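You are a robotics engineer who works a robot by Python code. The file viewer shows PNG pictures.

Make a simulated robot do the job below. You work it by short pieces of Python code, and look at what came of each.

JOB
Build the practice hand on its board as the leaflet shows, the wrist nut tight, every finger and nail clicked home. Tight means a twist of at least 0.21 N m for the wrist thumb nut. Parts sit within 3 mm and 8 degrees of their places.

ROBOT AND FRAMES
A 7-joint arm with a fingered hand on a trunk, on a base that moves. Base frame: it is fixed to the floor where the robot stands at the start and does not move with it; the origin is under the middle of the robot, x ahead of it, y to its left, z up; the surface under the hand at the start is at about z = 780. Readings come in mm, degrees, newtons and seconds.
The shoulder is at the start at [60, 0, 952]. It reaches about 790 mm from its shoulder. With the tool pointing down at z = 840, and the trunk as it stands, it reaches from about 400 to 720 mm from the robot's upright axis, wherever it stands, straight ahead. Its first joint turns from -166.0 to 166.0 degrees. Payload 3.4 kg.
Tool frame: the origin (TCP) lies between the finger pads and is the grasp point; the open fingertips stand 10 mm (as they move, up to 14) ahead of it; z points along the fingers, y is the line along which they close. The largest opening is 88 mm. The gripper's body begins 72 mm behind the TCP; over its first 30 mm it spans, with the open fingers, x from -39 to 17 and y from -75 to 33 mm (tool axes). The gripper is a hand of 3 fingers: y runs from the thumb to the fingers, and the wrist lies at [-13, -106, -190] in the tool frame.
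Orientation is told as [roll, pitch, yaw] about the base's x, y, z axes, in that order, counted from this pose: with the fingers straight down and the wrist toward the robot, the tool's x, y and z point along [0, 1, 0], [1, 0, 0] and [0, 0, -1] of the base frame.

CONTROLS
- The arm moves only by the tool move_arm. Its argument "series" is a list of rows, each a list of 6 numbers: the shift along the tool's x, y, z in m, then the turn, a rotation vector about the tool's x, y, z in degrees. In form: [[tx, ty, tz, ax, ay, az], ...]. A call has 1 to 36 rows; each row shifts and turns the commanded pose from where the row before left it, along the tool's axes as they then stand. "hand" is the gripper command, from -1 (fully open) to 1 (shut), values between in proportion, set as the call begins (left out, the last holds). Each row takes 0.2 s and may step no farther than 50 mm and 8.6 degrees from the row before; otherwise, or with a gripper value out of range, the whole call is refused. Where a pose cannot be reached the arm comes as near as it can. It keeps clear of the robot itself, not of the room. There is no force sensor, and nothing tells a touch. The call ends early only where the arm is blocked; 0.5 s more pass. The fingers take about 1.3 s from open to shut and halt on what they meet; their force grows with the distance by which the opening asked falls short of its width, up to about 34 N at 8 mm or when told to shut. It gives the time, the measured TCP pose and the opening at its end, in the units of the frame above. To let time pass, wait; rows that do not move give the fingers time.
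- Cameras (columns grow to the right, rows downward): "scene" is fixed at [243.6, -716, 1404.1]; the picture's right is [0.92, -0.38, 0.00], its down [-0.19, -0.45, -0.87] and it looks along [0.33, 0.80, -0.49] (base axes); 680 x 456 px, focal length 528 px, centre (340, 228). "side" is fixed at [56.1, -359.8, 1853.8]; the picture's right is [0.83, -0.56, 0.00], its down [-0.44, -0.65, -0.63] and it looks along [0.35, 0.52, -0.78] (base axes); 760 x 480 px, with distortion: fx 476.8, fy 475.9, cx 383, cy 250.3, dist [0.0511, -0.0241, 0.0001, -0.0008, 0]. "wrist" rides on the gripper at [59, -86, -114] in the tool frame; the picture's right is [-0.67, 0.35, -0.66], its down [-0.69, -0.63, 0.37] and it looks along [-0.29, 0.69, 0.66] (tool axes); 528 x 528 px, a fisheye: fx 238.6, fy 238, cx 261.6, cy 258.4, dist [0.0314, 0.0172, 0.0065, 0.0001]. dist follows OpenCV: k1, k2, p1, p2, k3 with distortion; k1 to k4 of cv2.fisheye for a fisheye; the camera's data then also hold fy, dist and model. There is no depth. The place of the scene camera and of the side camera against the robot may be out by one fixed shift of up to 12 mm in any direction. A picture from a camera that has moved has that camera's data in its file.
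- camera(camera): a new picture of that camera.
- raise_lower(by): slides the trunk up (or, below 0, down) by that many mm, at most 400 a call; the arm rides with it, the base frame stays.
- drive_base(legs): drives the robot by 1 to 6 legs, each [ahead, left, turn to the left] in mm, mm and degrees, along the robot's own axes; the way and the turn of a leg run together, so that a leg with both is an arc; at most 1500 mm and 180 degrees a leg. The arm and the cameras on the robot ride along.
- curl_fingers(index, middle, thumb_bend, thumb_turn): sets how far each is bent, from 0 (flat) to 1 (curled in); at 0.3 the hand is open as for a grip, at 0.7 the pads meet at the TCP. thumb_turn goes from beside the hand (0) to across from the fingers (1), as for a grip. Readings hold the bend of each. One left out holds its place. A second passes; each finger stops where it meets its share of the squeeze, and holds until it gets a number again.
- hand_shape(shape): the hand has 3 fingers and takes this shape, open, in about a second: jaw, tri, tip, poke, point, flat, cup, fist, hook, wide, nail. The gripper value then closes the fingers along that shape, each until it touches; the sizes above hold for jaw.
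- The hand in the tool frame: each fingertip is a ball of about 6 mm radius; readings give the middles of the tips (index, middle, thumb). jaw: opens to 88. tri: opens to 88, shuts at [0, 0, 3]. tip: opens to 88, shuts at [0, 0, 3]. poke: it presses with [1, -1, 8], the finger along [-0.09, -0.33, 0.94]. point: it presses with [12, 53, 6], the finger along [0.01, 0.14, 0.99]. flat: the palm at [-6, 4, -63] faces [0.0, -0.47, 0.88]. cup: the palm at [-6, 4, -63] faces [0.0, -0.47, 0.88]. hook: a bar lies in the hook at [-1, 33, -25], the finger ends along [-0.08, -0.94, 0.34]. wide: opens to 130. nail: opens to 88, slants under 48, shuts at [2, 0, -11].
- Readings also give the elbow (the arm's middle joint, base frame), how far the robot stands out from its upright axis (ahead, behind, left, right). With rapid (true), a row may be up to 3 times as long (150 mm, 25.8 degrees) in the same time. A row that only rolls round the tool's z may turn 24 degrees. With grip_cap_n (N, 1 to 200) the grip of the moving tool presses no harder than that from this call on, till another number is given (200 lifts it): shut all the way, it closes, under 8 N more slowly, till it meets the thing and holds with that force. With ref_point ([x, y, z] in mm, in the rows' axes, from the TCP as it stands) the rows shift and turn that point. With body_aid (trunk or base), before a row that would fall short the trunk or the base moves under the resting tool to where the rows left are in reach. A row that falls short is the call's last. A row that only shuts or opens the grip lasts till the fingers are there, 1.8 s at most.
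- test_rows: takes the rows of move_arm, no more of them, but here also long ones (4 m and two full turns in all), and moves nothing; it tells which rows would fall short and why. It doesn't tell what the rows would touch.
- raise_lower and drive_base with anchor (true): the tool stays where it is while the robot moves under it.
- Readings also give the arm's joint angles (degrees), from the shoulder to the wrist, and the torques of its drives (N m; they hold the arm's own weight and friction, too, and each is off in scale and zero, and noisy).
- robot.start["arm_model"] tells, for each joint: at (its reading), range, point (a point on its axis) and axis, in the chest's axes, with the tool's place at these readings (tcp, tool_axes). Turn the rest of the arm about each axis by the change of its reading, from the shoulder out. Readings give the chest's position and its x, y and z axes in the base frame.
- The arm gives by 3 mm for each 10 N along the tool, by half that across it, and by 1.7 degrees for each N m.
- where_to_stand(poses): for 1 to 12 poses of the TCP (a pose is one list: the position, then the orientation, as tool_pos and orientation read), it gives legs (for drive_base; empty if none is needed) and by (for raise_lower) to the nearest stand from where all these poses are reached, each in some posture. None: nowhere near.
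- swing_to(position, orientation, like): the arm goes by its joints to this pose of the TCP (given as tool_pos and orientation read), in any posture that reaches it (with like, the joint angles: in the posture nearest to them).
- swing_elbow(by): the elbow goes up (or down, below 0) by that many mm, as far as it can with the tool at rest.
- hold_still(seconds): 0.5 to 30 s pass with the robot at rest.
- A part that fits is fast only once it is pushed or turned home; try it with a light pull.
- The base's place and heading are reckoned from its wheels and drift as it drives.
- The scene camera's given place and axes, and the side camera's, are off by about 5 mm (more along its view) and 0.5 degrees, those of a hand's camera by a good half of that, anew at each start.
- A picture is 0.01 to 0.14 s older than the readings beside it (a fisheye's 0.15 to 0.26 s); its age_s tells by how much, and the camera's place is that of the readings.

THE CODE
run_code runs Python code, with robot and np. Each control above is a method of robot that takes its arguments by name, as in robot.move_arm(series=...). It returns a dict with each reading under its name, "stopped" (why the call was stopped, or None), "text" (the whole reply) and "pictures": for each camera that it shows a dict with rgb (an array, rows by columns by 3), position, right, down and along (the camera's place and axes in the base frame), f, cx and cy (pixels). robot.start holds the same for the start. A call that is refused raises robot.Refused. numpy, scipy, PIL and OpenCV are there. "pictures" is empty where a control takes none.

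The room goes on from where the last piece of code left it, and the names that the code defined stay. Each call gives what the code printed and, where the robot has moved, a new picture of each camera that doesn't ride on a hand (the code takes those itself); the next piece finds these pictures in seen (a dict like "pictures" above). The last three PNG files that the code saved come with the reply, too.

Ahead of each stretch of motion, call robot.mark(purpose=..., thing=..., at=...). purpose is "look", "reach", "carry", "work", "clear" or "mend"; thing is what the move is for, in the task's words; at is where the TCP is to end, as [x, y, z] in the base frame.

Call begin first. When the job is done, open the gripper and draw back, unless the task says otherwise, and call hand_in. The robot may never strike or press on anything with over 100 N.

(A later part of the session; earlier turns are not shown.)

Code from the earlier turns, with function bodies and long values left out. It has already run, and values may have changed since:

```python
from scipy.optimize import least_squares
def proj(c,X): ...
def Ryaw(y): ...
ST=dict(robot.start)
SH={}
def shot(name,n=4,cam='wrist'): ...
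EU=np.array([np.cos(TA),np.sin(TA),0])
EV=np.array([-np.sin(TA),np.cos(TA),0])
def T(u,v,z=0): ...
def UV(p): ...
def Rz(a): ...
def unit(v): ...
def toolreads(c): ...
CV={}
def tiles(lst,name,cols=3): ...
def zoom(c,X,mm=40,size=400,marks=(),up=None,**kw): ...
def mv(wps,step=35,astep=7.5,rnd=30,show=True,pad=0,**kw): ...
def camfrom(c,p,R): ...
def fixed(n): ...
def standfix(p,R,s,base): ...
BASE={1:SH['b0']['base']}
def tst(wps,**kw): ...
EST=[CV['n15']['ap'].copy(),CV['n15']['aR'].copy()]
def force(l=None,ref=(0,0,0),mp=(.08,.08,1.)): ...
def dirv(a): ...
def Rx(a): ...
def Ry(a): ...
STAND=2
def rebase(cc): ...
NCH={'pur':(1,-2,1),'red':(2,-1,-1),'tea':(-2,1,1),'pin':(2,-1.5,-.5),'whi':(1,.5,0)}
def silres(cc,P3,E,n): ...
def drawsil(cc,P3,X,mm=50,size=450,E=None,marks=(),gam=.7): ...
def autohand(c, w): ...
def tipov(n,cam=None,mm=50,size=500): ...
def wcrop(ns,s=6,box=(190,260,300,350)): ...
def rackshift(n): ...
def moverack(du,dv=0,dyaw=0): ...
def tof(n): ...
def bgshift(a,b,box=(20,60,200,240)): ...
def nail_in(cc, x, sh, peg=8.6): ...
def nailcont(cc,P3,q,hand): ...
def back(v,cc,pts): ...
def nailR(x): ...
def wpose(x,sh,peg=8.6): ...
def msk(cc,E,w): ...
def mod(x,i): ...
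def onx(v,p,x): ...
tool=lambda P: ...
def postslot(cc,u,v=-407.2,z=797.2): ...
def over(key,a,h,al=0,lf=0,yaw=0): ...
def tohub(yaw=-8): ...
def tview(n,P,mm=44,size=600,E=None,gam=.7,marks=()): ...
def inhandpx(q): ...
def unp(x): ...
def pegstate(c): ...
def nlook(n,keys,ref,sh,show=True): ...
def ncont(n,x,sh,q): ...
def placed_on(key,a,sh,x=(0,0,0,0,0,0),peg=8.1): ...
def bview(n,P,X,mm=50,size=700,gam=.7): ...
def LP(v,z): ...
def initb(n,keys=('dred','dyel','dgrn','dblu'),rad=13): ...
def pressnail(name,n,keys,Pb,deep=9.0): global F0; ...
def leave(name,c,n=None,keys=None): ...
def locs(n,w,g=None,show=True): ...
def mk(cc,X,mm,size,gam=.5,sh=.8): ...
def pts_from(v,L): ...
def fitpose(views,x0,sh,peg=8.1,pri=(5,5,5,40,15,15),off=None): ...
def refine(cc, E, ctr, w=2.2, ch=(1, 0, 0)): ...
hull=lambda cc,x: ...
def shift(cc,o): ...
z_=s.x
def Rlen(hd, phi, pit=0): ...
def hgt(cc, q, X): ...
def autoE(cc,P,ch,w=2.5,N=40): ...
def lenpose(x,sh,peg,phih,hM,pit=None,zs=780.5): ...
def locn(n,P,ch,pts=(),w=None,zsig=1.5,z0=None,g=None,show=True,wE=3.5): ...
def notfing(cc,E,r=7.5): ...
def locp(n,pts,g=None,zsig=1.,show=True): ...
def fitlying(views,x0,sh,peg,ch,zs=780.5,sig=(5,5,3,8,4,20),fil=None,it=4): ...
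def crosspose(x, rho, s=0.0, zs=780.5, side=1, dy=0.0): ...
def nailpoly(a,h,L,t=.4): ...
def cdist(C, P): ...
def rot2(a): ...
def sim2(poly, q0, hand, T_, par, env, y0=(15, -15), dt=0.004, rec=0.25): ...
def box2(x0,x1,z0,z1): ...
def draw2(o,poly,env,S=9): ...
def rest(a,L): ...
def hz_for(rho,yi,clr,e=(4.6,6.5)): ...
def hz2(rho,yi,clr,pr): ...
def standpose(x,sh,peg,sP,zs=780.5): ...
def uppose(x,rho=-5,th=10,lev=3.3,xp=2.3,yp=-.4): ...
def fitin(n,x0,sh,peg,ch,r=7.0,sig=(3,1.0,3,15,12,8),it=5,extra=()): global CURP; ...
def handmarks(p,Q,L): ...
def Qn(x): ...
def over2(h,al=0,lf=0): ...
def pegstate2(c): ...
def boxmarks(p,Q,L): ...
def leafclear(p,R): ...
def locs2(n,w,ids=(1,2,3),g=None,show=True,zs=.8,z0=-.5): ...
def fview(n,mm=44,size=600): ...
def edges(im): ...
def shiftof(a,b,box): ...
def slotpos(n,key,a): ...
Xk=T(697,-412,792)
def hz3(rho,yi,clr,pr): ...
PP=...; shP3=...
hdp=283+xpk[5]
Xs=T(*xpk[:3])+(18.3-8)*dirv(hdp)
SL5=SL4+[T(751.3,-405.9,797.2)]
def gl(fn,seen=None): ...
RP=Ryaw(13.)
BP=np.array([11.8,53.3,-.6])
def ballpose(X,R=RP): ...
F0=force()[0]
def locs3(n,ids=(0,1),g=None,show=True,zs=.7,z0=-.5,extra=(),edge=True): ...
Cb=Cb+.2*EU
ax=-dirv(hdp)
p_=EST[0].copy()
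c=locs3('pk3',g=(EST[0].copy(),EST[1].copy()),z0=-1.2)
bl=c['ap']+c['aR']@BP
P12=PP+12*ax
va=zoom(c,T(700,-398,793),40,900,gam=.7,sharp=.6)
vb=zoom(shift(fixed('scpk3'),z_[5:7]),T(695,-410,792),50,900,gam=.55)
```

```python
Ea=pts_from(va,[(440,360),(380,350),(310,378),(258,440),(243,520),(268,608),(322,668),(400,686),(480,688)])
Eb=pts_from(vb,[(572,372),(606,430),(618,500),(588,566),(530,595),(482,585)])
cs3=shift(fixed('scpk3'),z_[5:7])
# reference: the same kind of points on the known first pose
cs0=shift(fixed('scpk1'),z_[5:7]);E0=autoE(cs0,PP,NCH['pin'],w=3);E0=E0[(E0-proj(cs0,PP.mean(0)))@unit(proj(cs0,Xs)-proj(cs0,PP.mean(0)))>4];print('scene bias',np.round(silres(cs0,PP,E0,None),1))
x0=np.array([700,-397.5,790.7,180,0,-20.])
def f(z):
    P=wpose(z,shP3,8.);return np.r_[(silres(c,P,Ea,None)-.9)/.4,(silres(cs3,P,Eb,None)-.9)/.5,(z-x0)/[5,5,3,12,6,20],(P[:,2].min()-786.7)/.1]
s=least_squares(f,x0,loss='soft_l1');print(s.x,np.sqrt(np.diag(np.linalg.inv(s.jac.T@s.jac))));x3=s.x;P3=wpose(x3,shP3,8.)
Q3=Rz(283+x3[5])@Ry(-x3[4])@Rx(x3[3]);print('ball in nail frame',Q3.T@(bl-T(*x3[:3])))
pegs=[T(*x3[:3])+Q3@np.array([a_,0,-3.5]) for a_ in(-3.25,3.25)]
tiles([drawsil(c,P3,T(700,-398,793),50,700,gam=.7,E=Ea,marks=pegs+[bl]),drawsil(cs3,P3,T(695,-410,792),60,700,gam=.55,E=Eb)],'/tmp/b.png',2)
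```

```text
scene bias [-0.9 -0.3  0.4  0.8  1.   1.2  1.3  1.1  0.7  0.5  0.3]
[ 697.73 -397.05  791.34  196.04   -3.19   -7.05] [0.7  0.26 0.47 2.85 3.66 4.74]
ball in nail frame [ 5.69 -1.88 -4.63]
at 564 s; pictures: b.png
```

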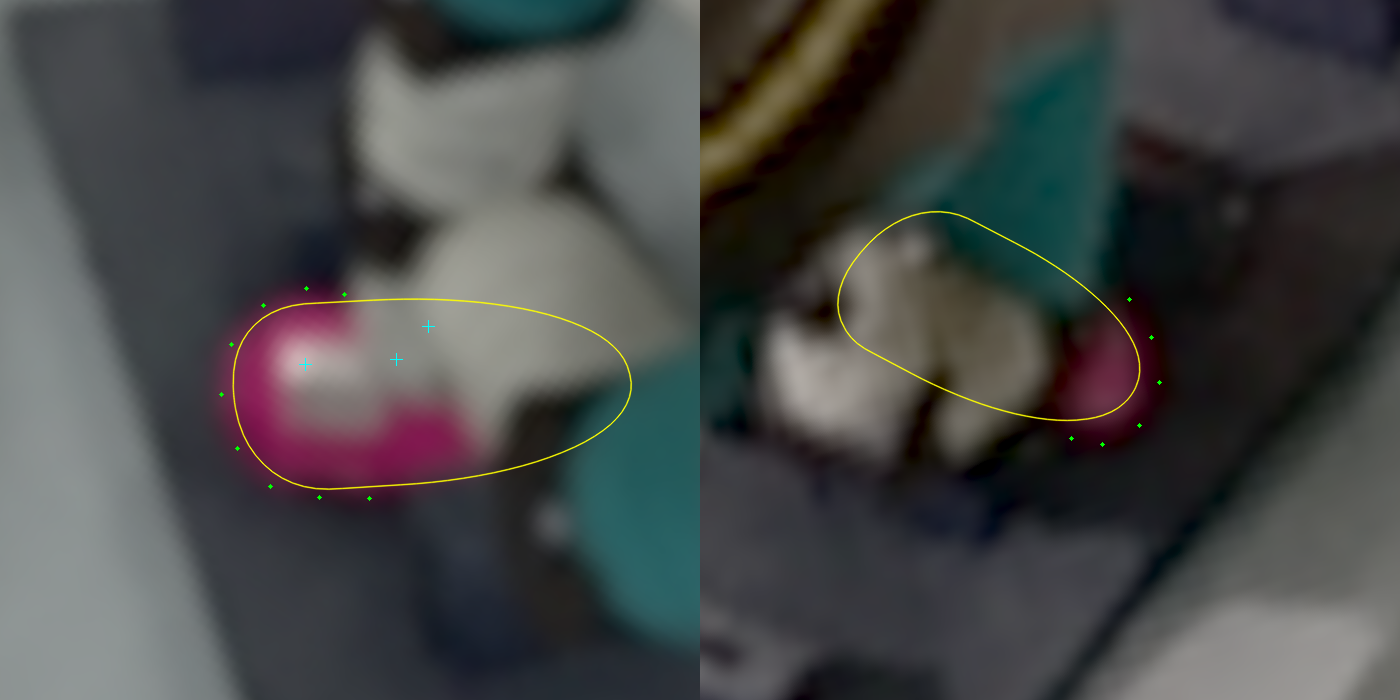

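```python
p_=EST[0].copy();F0=force()[0]
mv([(p_-4.3*EV,RP),(p_-4.3*EV+[0,0,-2.],RP)],step=2.2,rnd=.3,pad=2)
shot('pk4',16);shot('scpk4',20,'scene');rackshift('scpk4');print(ST['fingertips'],(force()[0]-F0)[:3])
c=locs3('pk4',g=(EST[0].copy(),EST[1].copy()),z0=-1.3)
bl=c['ap']+c['aR']@BP;print('ball',UV(bl),'cmd',UV(EST[0]+RP@BP))
x4=x3.copy();x4[3]=180;x4[4]=1;x4[2]=790.7;x4[0]+=1.;P4=wpose(x4,shP3,8.)
tiles([drawsil(c,P4,T(700,-398,793),50,800,gam=.7,marks=[bl]),drawsil(shift(fixed('scpk4'),z_[5:7]),P4,T(695,-410,792),60,800,gam=.55,marks=[bl])],'/tmp/a.png',2)
```

```text
t 565.1 pos [721.2, -261.2, 794.4] ori [0.1, 0.2, 12.3] w 0.0 stop None 
  q [6.4, 31.9, -0.7, 97.5, 18.7, 14.7, -23.4] base [136.3, -351.4, 12.0] trunk [-426.0, 164.0]
scpk4 near 590.3061923158575 right [   0.13 -428.97]
[[10.7, 52.6, 0.7], [-7.8, -5.9, -47.9], [14.6, 26.5, -22.9]] [-0.17 -0.37 -0.27]
pk4 d [-0.11  0.78 -2.1   0.01  0.03 -0.25] res [[-0.27, 0.06], [0.2, -0.15]] 
  at uv [ 644.92 -418.56  792.4 ] [ 0.21  0.19 13.09]
ball [ 698.2  -406.68  792.87] cmd [ 698.75 -407.92  793.21]
at 565 s; pictures: scene, side, a.png
```

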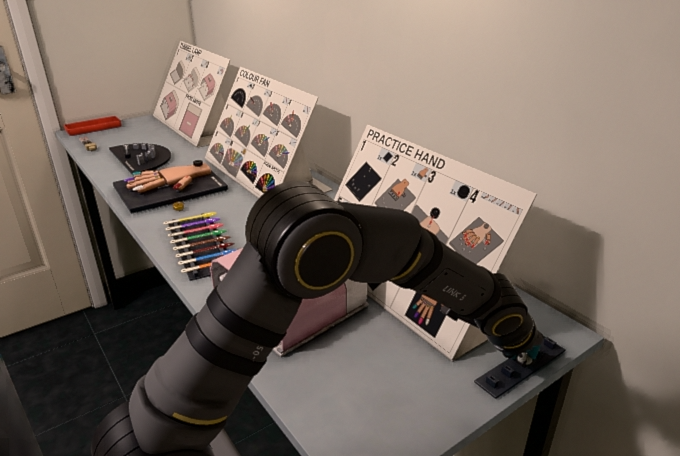

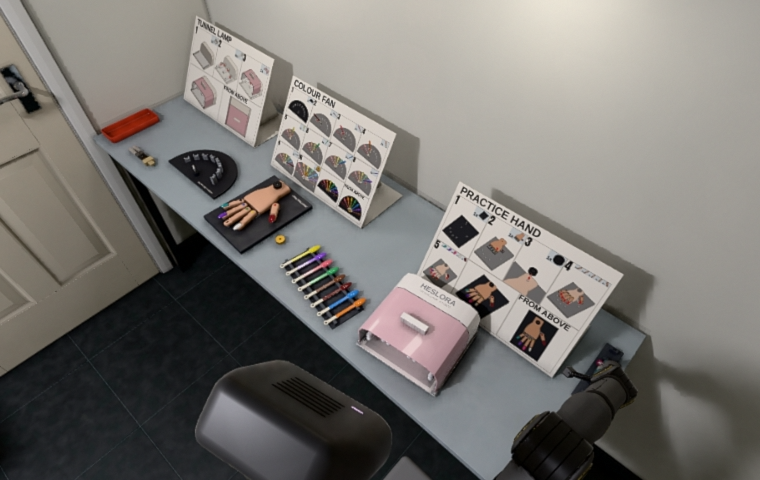

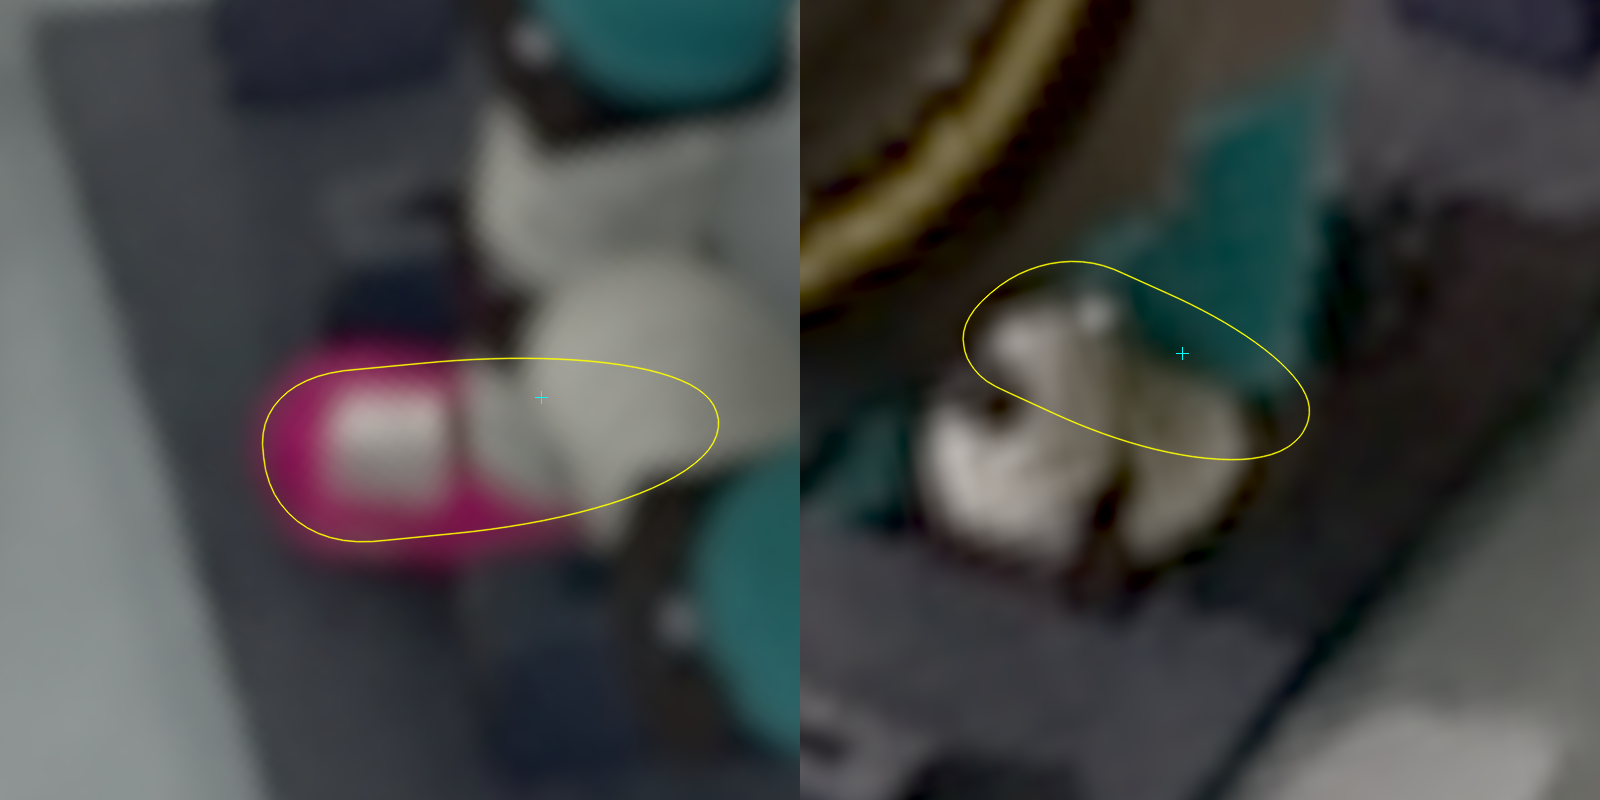

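```python
p_=EST[0].copy();F0=force()[0]
mv([(p_+17*unit(EV+.08*EU),RP)],step=3.2,pad=2)
shot('pk5',16);shot('scpk5',20,'scene');rackshift('scpk5');print(ST['fingertips'],(force()[0]-F0)[:3])
cc=camfrom(SH['pk5'],EST[0],EST[1]);print([np.round(proj(cc,X_)) for X_ in SL5])
c=locs3('pk5',g=(EST[0].copy(),EST[1].copy()),z0=-1.0,zs=.5)
bl=c['ap']+c['aR']@BP;print('ball',UV(bl),'cmd',UV(EST[0]+RP@BP))
x5=x4.copy();x5[1]+=16;x5[0]+=1.3;P5=wpose(x5,shP3,8.)
tiles([drawsil(c,P5,T(700,-388,793),70,800,gam=.7,marks=[bl]+SL5),drawsil(shift(fixed('scpk5'),z_[5:7]),P5,T(695,-395,792),80,800,gam=.55,marks=[bl])],'/tmp/b.png',2)
```

```text
t 567.0 pos [718.1, -246.0, 793.9] ori [0.1, 0.2, 12.3] w 80.5 stop None 
  q [2.4, 31.9, -3.0, 97.7, 17.9, 14.4, -20.3] base [136.3, -351.4, 12.0] trunk [-426.0, 164.0]
scpk5 near 590.2886364351623 right [   2.45 -428.52]
[[10.9, 52.6, -0.9], [-7.8, -5.9, -47.9], [14.6, 26.5, -22.9]] [-1.14  0.11  1.61]
[array([229., 356.]), array([253., 307.]), array([271., 269.]), array([285., 240.]), array([295., 219.])]
pk5 d [-0.21  1.35 -1.92  0.02  0.02 -0.35] res [[-0.47, 0.2], [0.28, -0.67]] 
  at uv [ 645.53 -403.24  791.72] [ 0.14  0.21 13.03]
ball [ 698.83 -391.41  792.16] cmd [ 700.11 -390.97  793.21]
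at 567 s; pictures: scene, side, b.png
```

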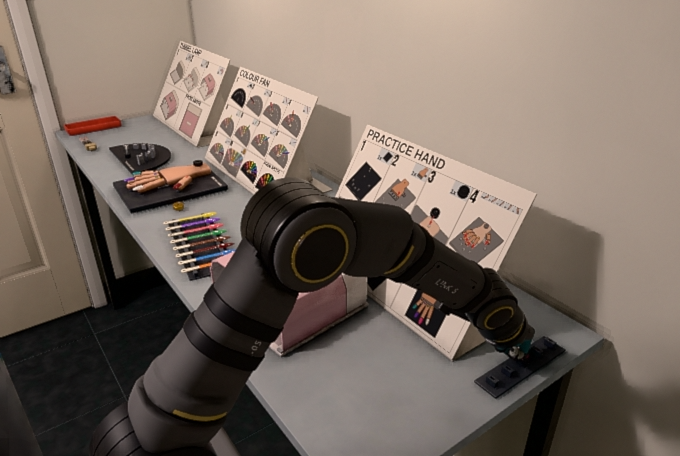

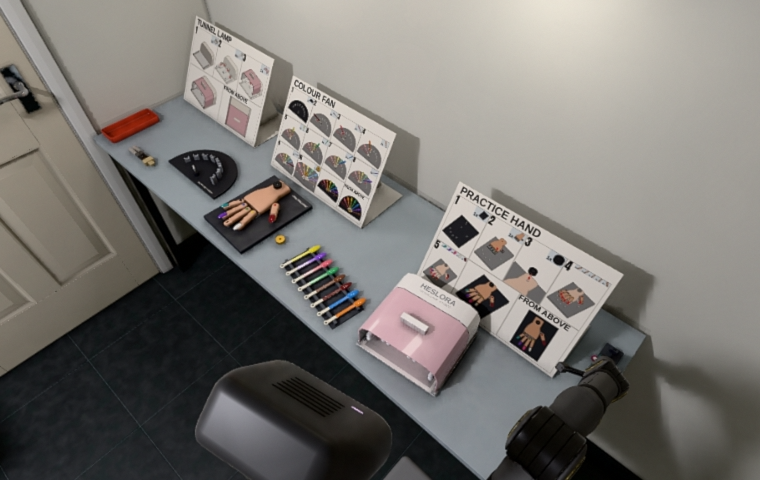

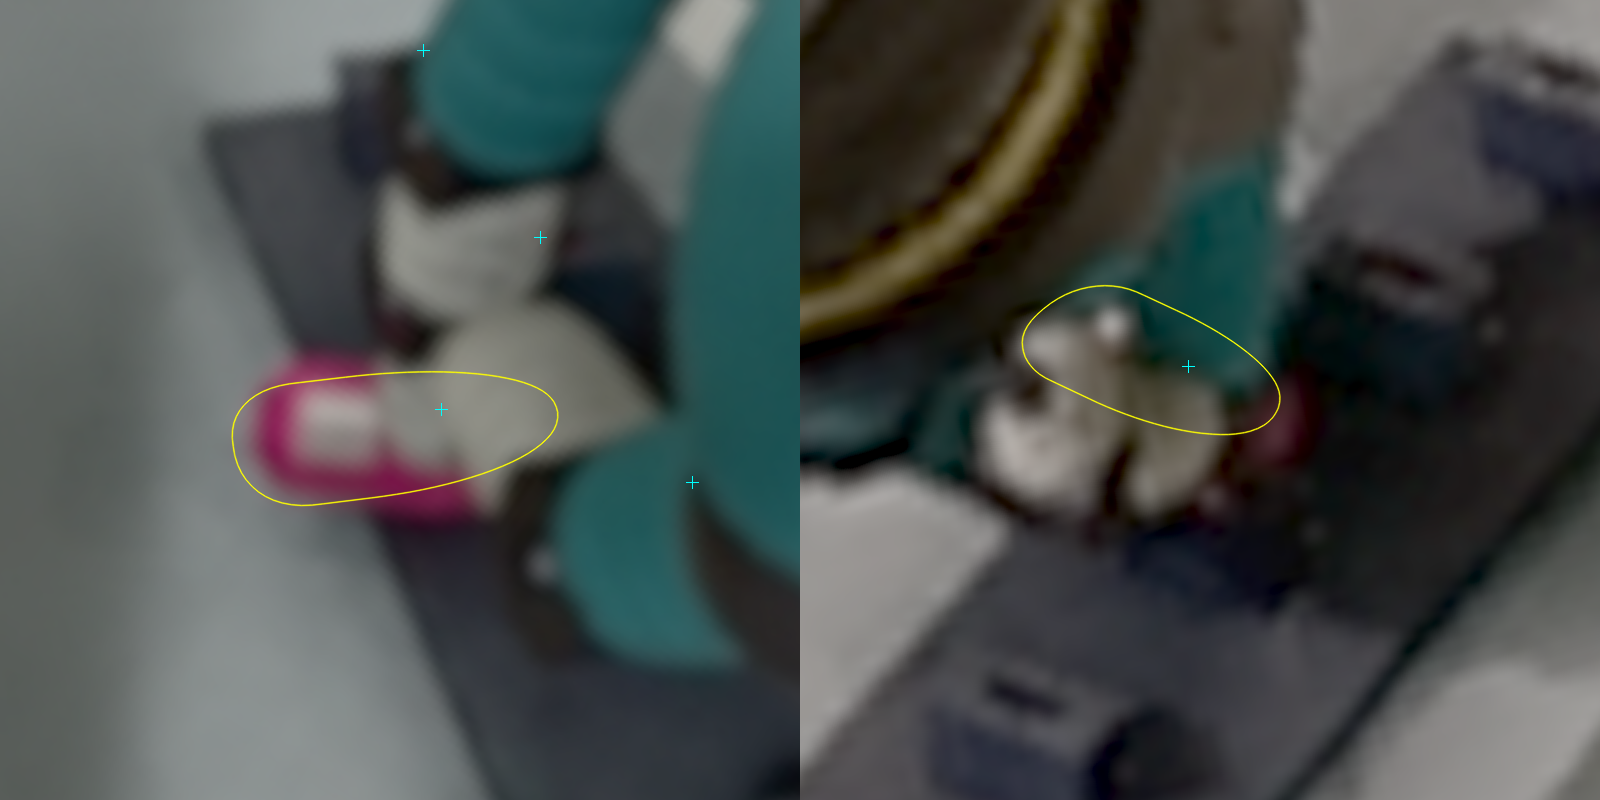

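```python
shot('sdpk5',20,'side')
va=zoom(c,T(700,-384,793),40,900,gam=.7,sharp=.6);cs5=shift(fixed('scpk5'),z_[5:7]);vb=zoom(cs5,T(695,-398,792),50,900,gam=.5)
tiles([va['im'],vb['im'],drawsil(shift(fixed('sdpk5'),[.42,-.18]),P5,T(700,-385,792),80,900,gam=.6)],'/tmp/a.png',3)
```

```text
at 567 s; pictures: none, as the robot has not moved
```

View /tmp/a.png

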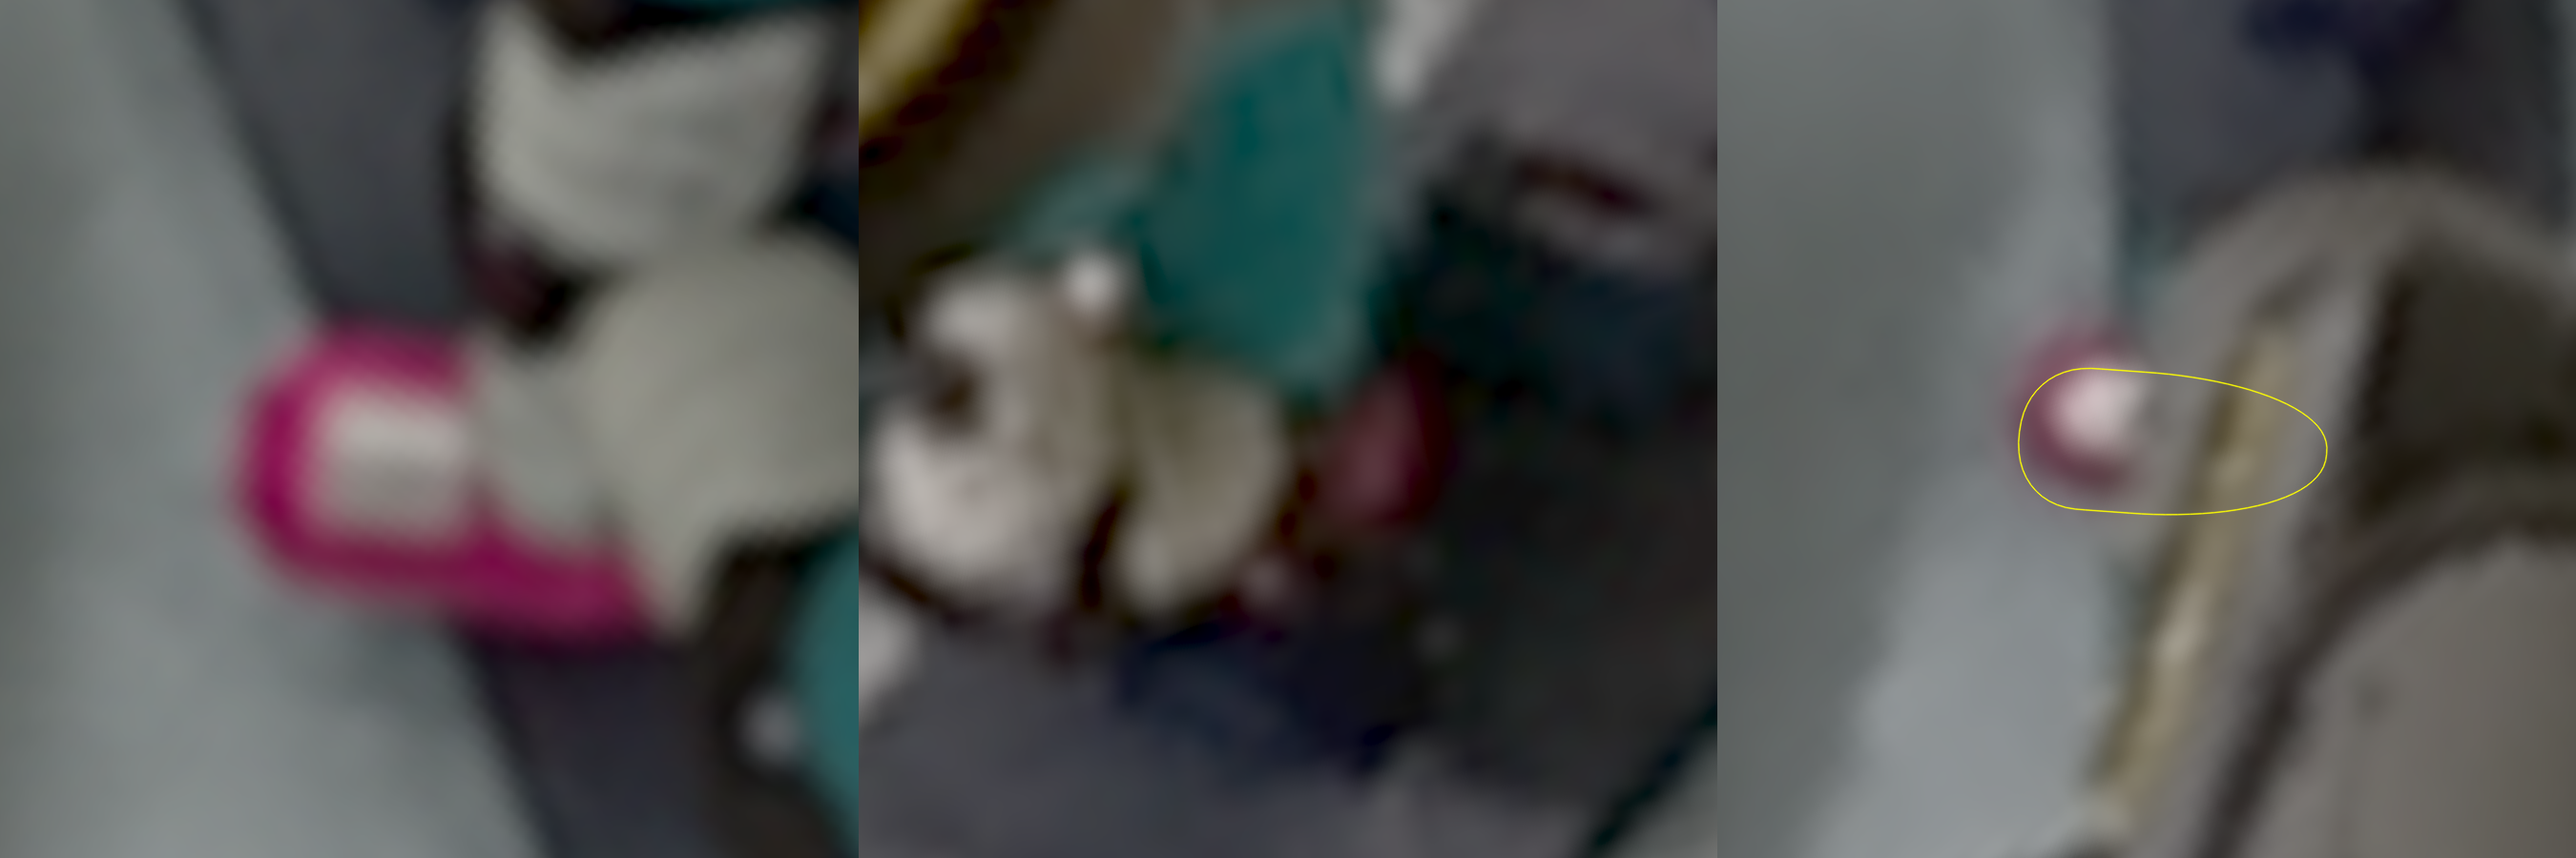

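```python
k_=2700/2576
Ea=pts_from(va,[(x_*k_,y_*k_) for x_,y_ in[(450,335),(380,320),(310,337),(257,390),(234,470),(252,545),(307,596),(400,612),(480,635),(560,646),(640,638)]])
Eb=pts_from(vb,[(x_*k_-900,y_*k_) for x_,y_ in[(1420,355),(1448,400),(1452,460),(1423,518),(1375,538)]])
cd5=shift(fixed('sdpk5'),[.42,-.18]);vc=zoom(cd5,T(700,-385,792),80,900)
Ec=pts_from(vc,[(x_*k_-1800,y_*k_) for x_,y_ in[(2090,315),(2035,340),(2008,405),(2030,470),(2085,497)]])
x0=np.array([701,-383,790.7,180,0,-20.])
def f(z):
    P=wpose(z,shP3,8.);return np.r_[(silres(c,P,Ea,None)-1.1)/.4,(silres(cs5,P,Eb,None)-.9)/.5,(silres(cd5,P,Ec,None)-.4)/.3,(z-x0)/[5,5,1,10,5,20]]
s=least_squares(f,x0,loss='soft_l1');print(s.x,np.sqrt(np.diag(np.linalg.inv(s.jac.T@s.jac))));x5=s.x;P5=wpose(x5,shP3,8.)
Q5=Rz(283+x5[5])@Ry(-x5[4])@Rx(x5[3]);print('ball in nail frame',Q5.T@(bl-T(*x5[:3])))
tiles([drawsil(c,P5,T(700,-385,793),50,600,gam=.7,E=Ea,marks=[bl]),drawsil(cs5,P5,T(695,-398,792),60,600,gam=.55,E=Eb),drawsil(cd5,P5,T(700,-385,792),60,600,gam=.6,E=Ec)],'/tmp/b.png',3)
```

```text
[ 703.01 -384.25  788.4   190.14   -6.    -18.02] [1.28 0.33 1.01 2.63 3.24 4.67]
ball in nail frame [ 7.67  0.93 -4.82]
at 567 s; pictures: b.png
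```

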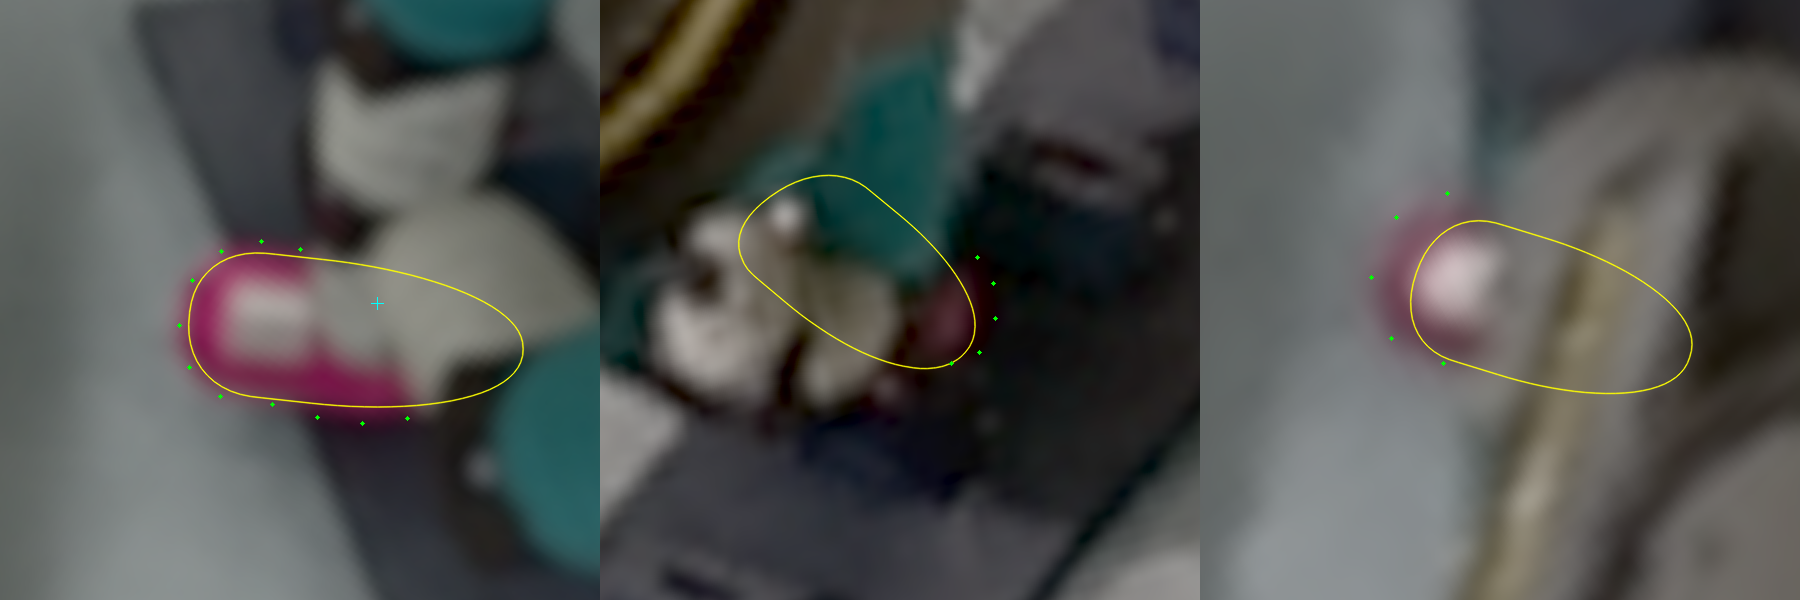

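```python
p_=EST[0].copy();F0=force()[0]
wp=[(p_+T(2.2,7.4,0),RP),(p_+T(4.2,10.6,-.7),RP),(p_+T(6.5,14.,-2.0),RP)]
mv(wp,step=2.6,rnd=1,pad=2)
shot('pk6',16);shot('scpk6',20,'scene');shot('sdpk6',20,'side');rackshift('scpk6');print(ST['fingertips'],(force()[0]-F0)[:3])
def plain(n,d):
    c=SH[n];c['stand']=STAND;c['base']=BASE[STAND];p0,Q0=standfix(*toolreads(c),STAND,c['base']);Q0=Rz(-.33)@Q0;cc=camfrom(c,p0+d,Q0);cc['ap']=p0+d;cc['aR']=Q0;CV[n]=cc;print(n,UV(cc['ap']));return cc
c=plain('pk6',np.array([-.2,1.1,-.8]))
bl=c['ap']+c['aR']@BP;print('ball',UV(bl),'cmd',UV(EST[0]+RP@BP))
x6=np.array([706,-370,785.6,180,14,-3.]);P6=wpose(x6,shP3,8.)
tiles([drawsil(c,P6,T(700,-380,790),70,650,gam=.7,marks=[bl]+SL5+[T(u_,-384,786.7) for u_ in(660,690,730,762)]),drawsil(shift(fixed('scpk6'),z_[5:7]),P6,T(700,-385,792),80,650,gam=.55,marks=[bl]),drawsil(shift(fixed('sdpk6'),[.42,-.18]),P6,T(700,-380,792),80,650,gam=.6)],'/tmp/b.png',3)
```

```text
t 569.1 pos [720.8, -230.8, 791.6] ori [0.1, 0.2, 12.3] w 0.0 stop None 
  q [-1.3, 33.1, -5.2, 96.2, 17.2, 14.6, -17.2] base [136.3, -351.4, 12.0] trunk [-426.0, 164.0]
scpk6 near 590.2954225728871 right [  -3.  -428.2]
[[11.5, 53.3, -0.4], [-7.8, -5.9, -47.9], [14.6, 26.5, -22.9]] [ 0.96  0.02 -0.95]
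pk6 [ 650.77 -388.81  790.91]
ball [ 704.07 -376.99  791.33] cmd [ 706.61 -376.97  791.21]
at 569 s; pictures: scene, side, b.png
```

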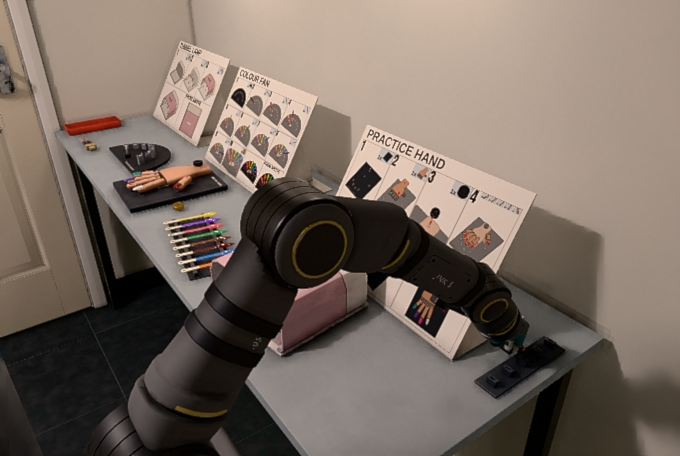

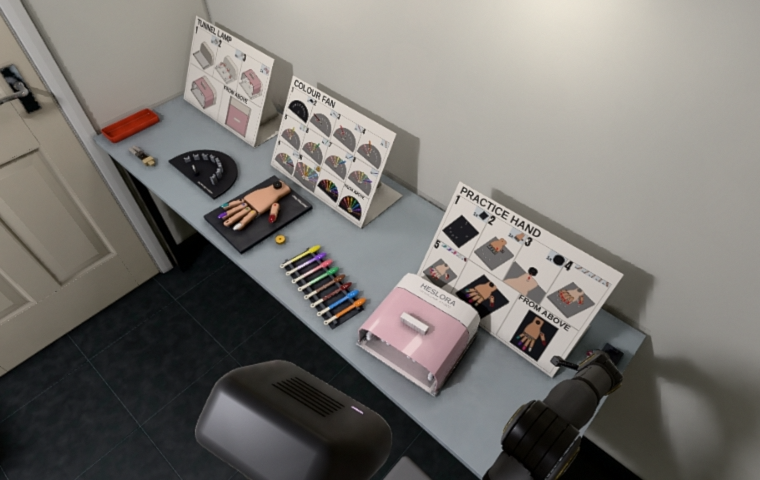

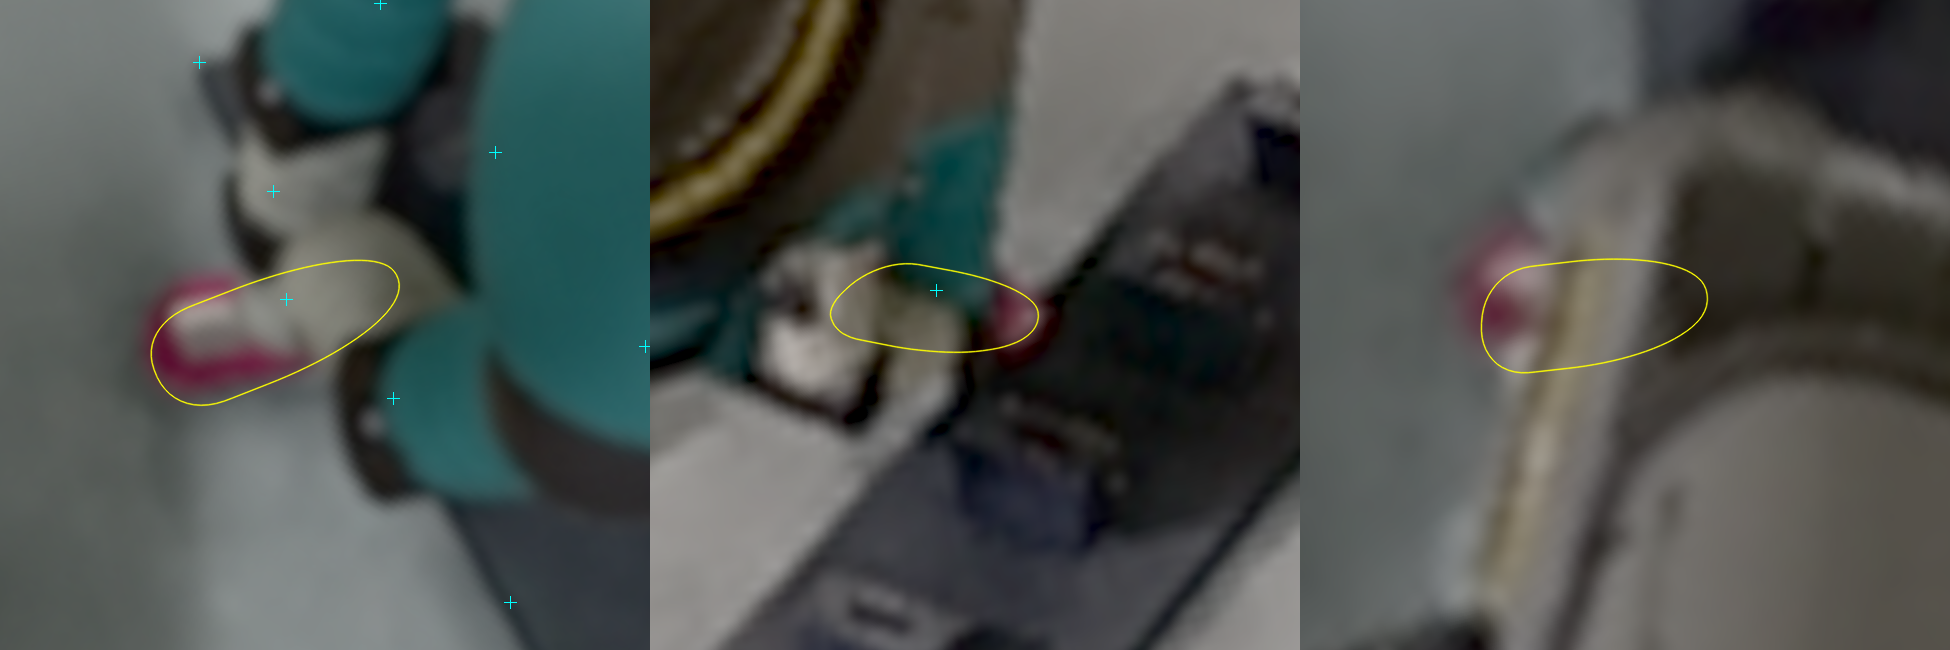

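```python
cs6=shift(fixed('scpk6'),z_[5:7]);cd6=shift(fixed('sdpk6'),[.42,-.18])
va=zoom(c,T(700,-380,790),70,650);vb=zoom(cs6,T(700,-385,792),80,650);vc=zoom(cd6,T(700,-380,792),80,650)
Ea=pts_from(va,[(235,278),(205,274),(170,286),(146,320),(148,360),(178,387),(220,387),(260,380),(292,373)])
Eb=pts_from(vb,[(1005-650,292),(1035-650,292),(1053-650,320),(1043-650,350),(1015-650,363)])
Ec=pts_from(vc,[(1512-1300,220),(1475-1300,240),(1457-1300,285),(1470-1300,325),(1500-1300,342)])
x0=np.array([708,-369,786.,180,13,-16.])
def f(z):
    P=wpose(z,shP3,8.);return np.r_[(silres(c,P,Ea,None)-1.0)/.4,(silres(cs6,P,Eb,None)-.9)/.5,(silres(cd6,P,Ec,None)-.4)/.4,(z-x0)/[5,5,1.5,10,5,20]]
s=least_squares(f,x0,loss='soft_l1');print(s.x,np.sqrt(np.diag(np.linalg.inv(s.jac.T@s.jac))));x6=s.x;P6=wpose(x6,shP3,8.);print('lowest',P6[:,2].min(),'tip',UV(P6[(P6@EV).argmin()]))
Q6=Rz(283+x6[5])@Ry(-x6[4])@Rx(x6[3]);print('ball in nail frame',Q6.T@(bl-T(*x6[:3])))
tiles([drawsil(c,P6,T(705,-375,788),50,600,gam=.7,E=Ea,marks=[bl]),drawsil(cs6,P6,T(700,-385,790),60,600,gam=.55,E=Eb),drawsil(cd6,P6,T(705,-375,790),60,600,gam=.6,E=Ec)],'/tmp/a.png',3)
```

```text
[ 709.12 -370.6   785.53  180.68    8.74  -16.02] [1.33 0.36 1.08 2.41 2.82 4.77]
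lowest 781.2170624528343 tip [ 704.71 -390.56  788.35]
ball in nail frame [ 8.34  3.04 -4.62]
at 569 s; pictures: a.png
```

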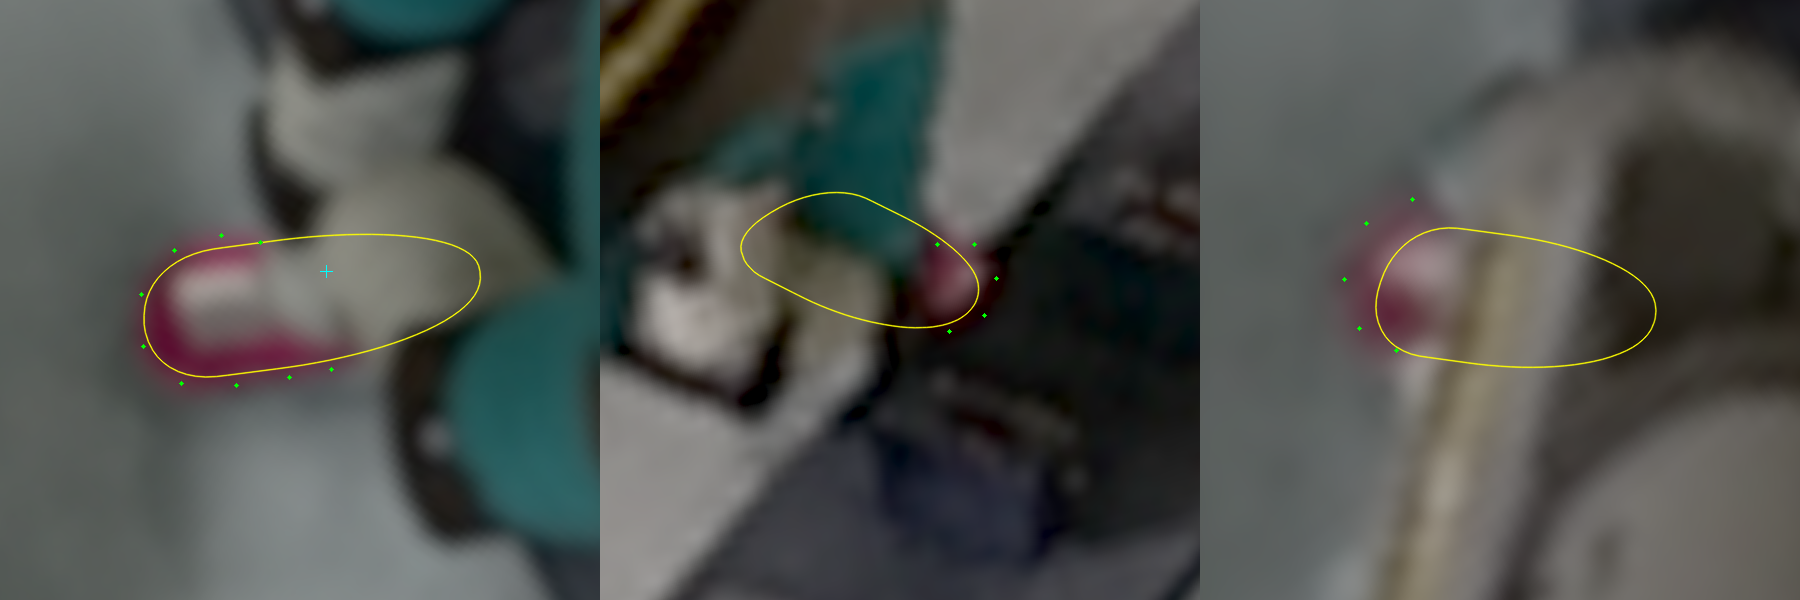

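```python
p_=EST[0].copy();F0=force()[0]
wp=[(p_+T(4.,.3,-.6),RP),(p_+T(7.5,2.8,-1.0),RP)]
mv(wp,step=2.4,rnd=1,pad=2)
shot('pk7',16);shot('scpk7',20,'scene');shot('sdpk7',20,'side');rackshift('scpk7');print(ST['fingertips'],(force()[0]-F0)[:3])
c=plain('pk7',np.array([-.2,1.1,-.8]))
bl=c['ap']+c['aR']@BP;print('ball',UV(bl),'cmd',UV(EST[0]+RP@BP))
x7=np.array([711,-368,785.2,180,12,-5.]);P7=wpose(x7,shP3,8.)
cs7=shift(fixed('scpk7'),z_[5:7]);cd7=shift(fixed('sdpk7'),[.42,-.18])
tiles([drawsil(c,P7,T(708,-376,788),60,650,gam=.7,marks=[bl]+[T(u_,-384,786.7) for u_ in(660,690,730,762)]),drawsil(cs7,P7,T(708,-382,790),70,650,gam=.55,marks=[bl]),drawsil(cd7,P7,T(708,-376,790),70,650,gam=.6)],'/tmp/b.png',3)
```

```text
t 570.6 pos [727.4, -225.6, 790.8] ori [0.1, 0.2, 12.3] w 0.0 stop None 
  q [-2.2, 34.7, -5.9, 93.9, 16.9, 15.4, -16.3] base [136.3, -351.4, 12.0] trunk [-426.0, 164.0]
scpk7 near 590.3025540506924 right [   2.29 -428.27]
[[11.5, 53.3, -0.4], [-7.8, -5.9, -47.9], [14.6, 26.5, -22.9]] [-0.04 -0.14  0.13]
pk7 [ 658.29 -385.36  789.94]
ball [ 711.6  -373.57  790.38] cmd [ 714.11 -374.17  790.21]
at 571 s; pictures: scene, side, b.png
```

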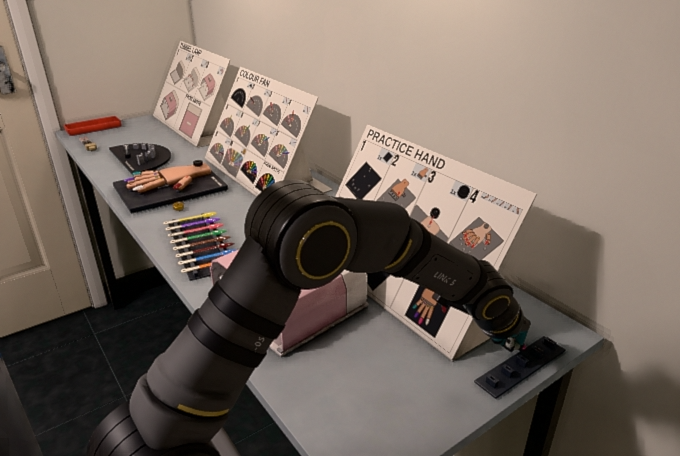

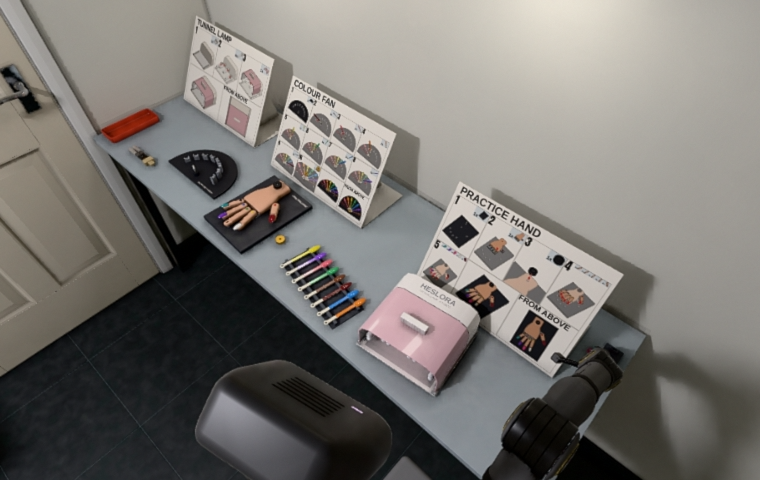

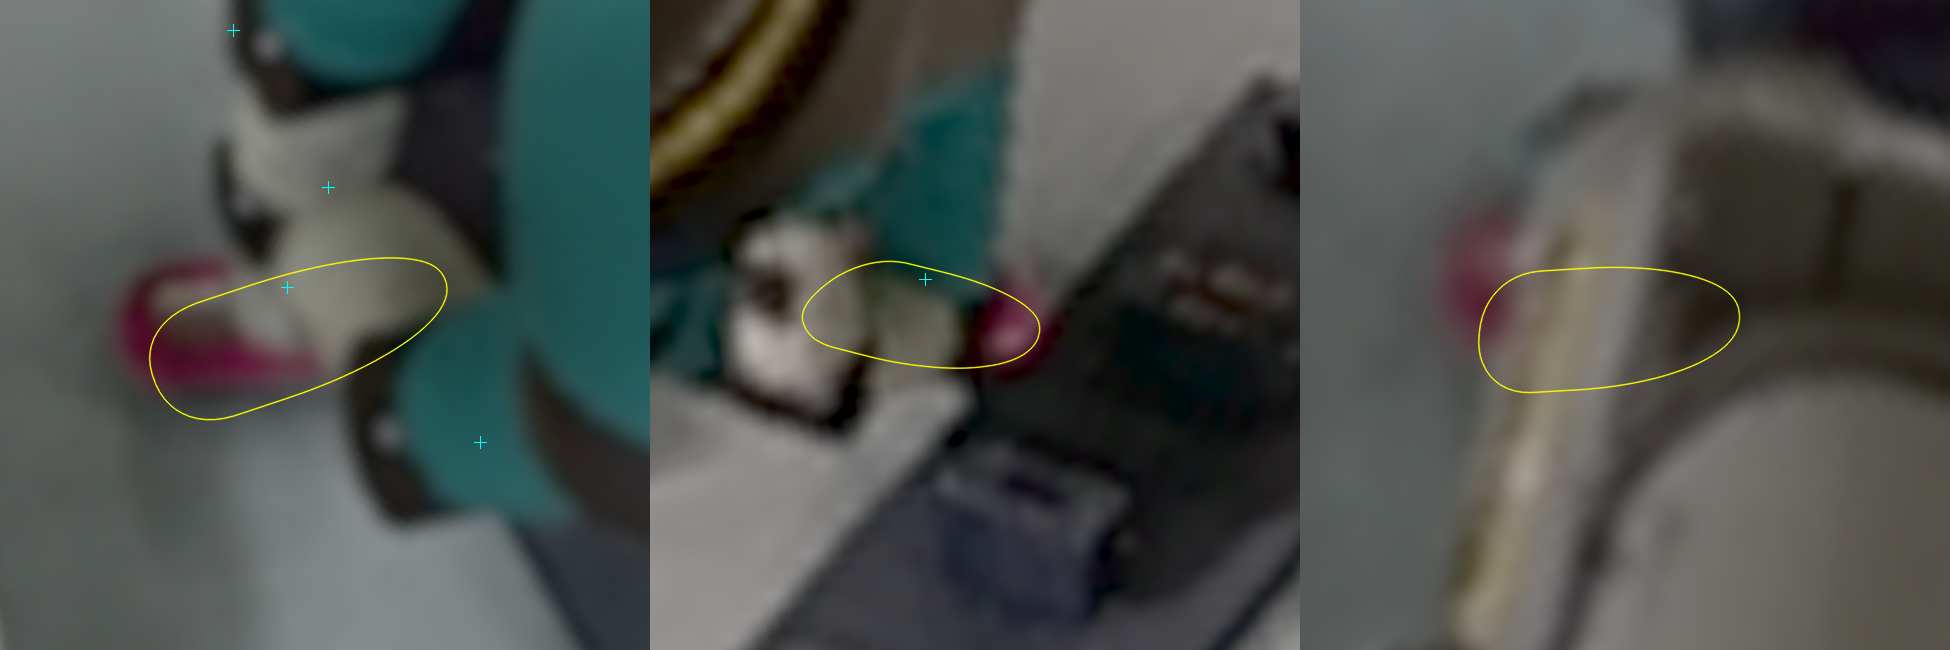

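```python
va=zoom(c,T(708,-376,788),60,650);vb=zoom(cs7,T(708,-382,790),70,650)
Ea=pts_from(va,[(228,262),(185,260),(145,272),(118,310),(122,350),(150,383),(200,388),(260,382),(310,374)])
Eb=pts_from(vb,[(1000-650,283),(1032-650,288),(1053-650,322),(1043-650,358),(1010-650,377)])
x0=np.array([715,-367,785.3,180,11,-16.])
def f(z):
    P=wpose(z,shP3,8.);return np.r_[(silres(c,P,Ea,None)-1.0)/.4,(silres(cs7,P,Eb,None)-.9)/.5,(z-x0)/[5,5,1.5,10,5,20],(P[:,2].min()-780.7)/.4]
s=least_squares(f,x0,loss='soft_l1');print(s.x,np.sqrt(np.diag(np.linalg.inv(s.jac.T@s.jac))));x7=s.x;P7=wpose(x7,shP3,8.);print('lowest',P7[:,2].min(),'tip',UV(P7[(P7@EV).argmin()]))
Bc=EST[0]+RP@BP;dy=15.
wp=[ballpose(Bc+[0,0,-.3*t_],Ryaw(13+dy*t_)) for t_ in(.25,.5,.75,1.)]
t_=tst(wp,step=5,astep=4,rnd=0);assert t_['text'].startswith('every')
mv(wp,step=5,astep=4,rnd=0,pad=2)
shot('pk8',16);shot('scpk8',20,'scene');shot('sdpk8',20,'side');rackshift('scpk8');print(ST['fingertips'],(force()[0]-F0)[:3])
c=plain('pk8',np.array([-.2,1.1,-.8]));bl=c['ap']+c['aR']@BP;print('ball',UV(bl))
cs8=shift(fixed('scpk8'),z_[5:7]);cd8=shift(fixed('sdpk8'),[.42,-.18])
tiles([drawsil(c,P7,T(712,-374,788),60,650,gam=.7,marks=[bl]+[T(u_,-384,786.7) for u_ in(660,690,730,762)]),drawsil(cs8,P7,T(712,-380,790),70,650,gam=.55,marks=[bl]),drawsil(cd8,P7,T(712,-374,790),70,650,gam=.6)],'/tmp/a.png',3)
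```

```text
[ 716.37 -367.14  784.88  178.55    4.85  -17.12] [0.51 0.25 0.37 2.06 1.99 3.04]
lowest 780.7666909631796 tip [ 711.58 -387.16  786.4 ]
5 every row is in reach
fingertips at the last pose, as now bent (base frame): [[777.0, -202.0, 791.0], [734.0, -247.0, 839.0], [752.0, -212.0, 814.0]]
t 572.1 pos [735.0, -237.7, 791.5] ori [0.1, 0.0, 27.5] w 0.0 stop None 
  q [17.3, 38.1, 13.2, 89.2, 18.8, 20.4, -40.2] base [136.3, -351.4, 12.0] trunk [-426.0, 164.0]
scpk8 near 590.2951667555793 right [  -1.19 -428.41]
[[11.5, 53.3, -0.4], [-7.8, -5.9, -47.9], [14.6, 26.5, -22.9]] [-0.44 -0.05  0.84]
pk8 [ 663.12 -398.61  790.67]
ball [ 711.47 -373.26  791.26]
at 572 s; pictures: scene, side, a.png
```

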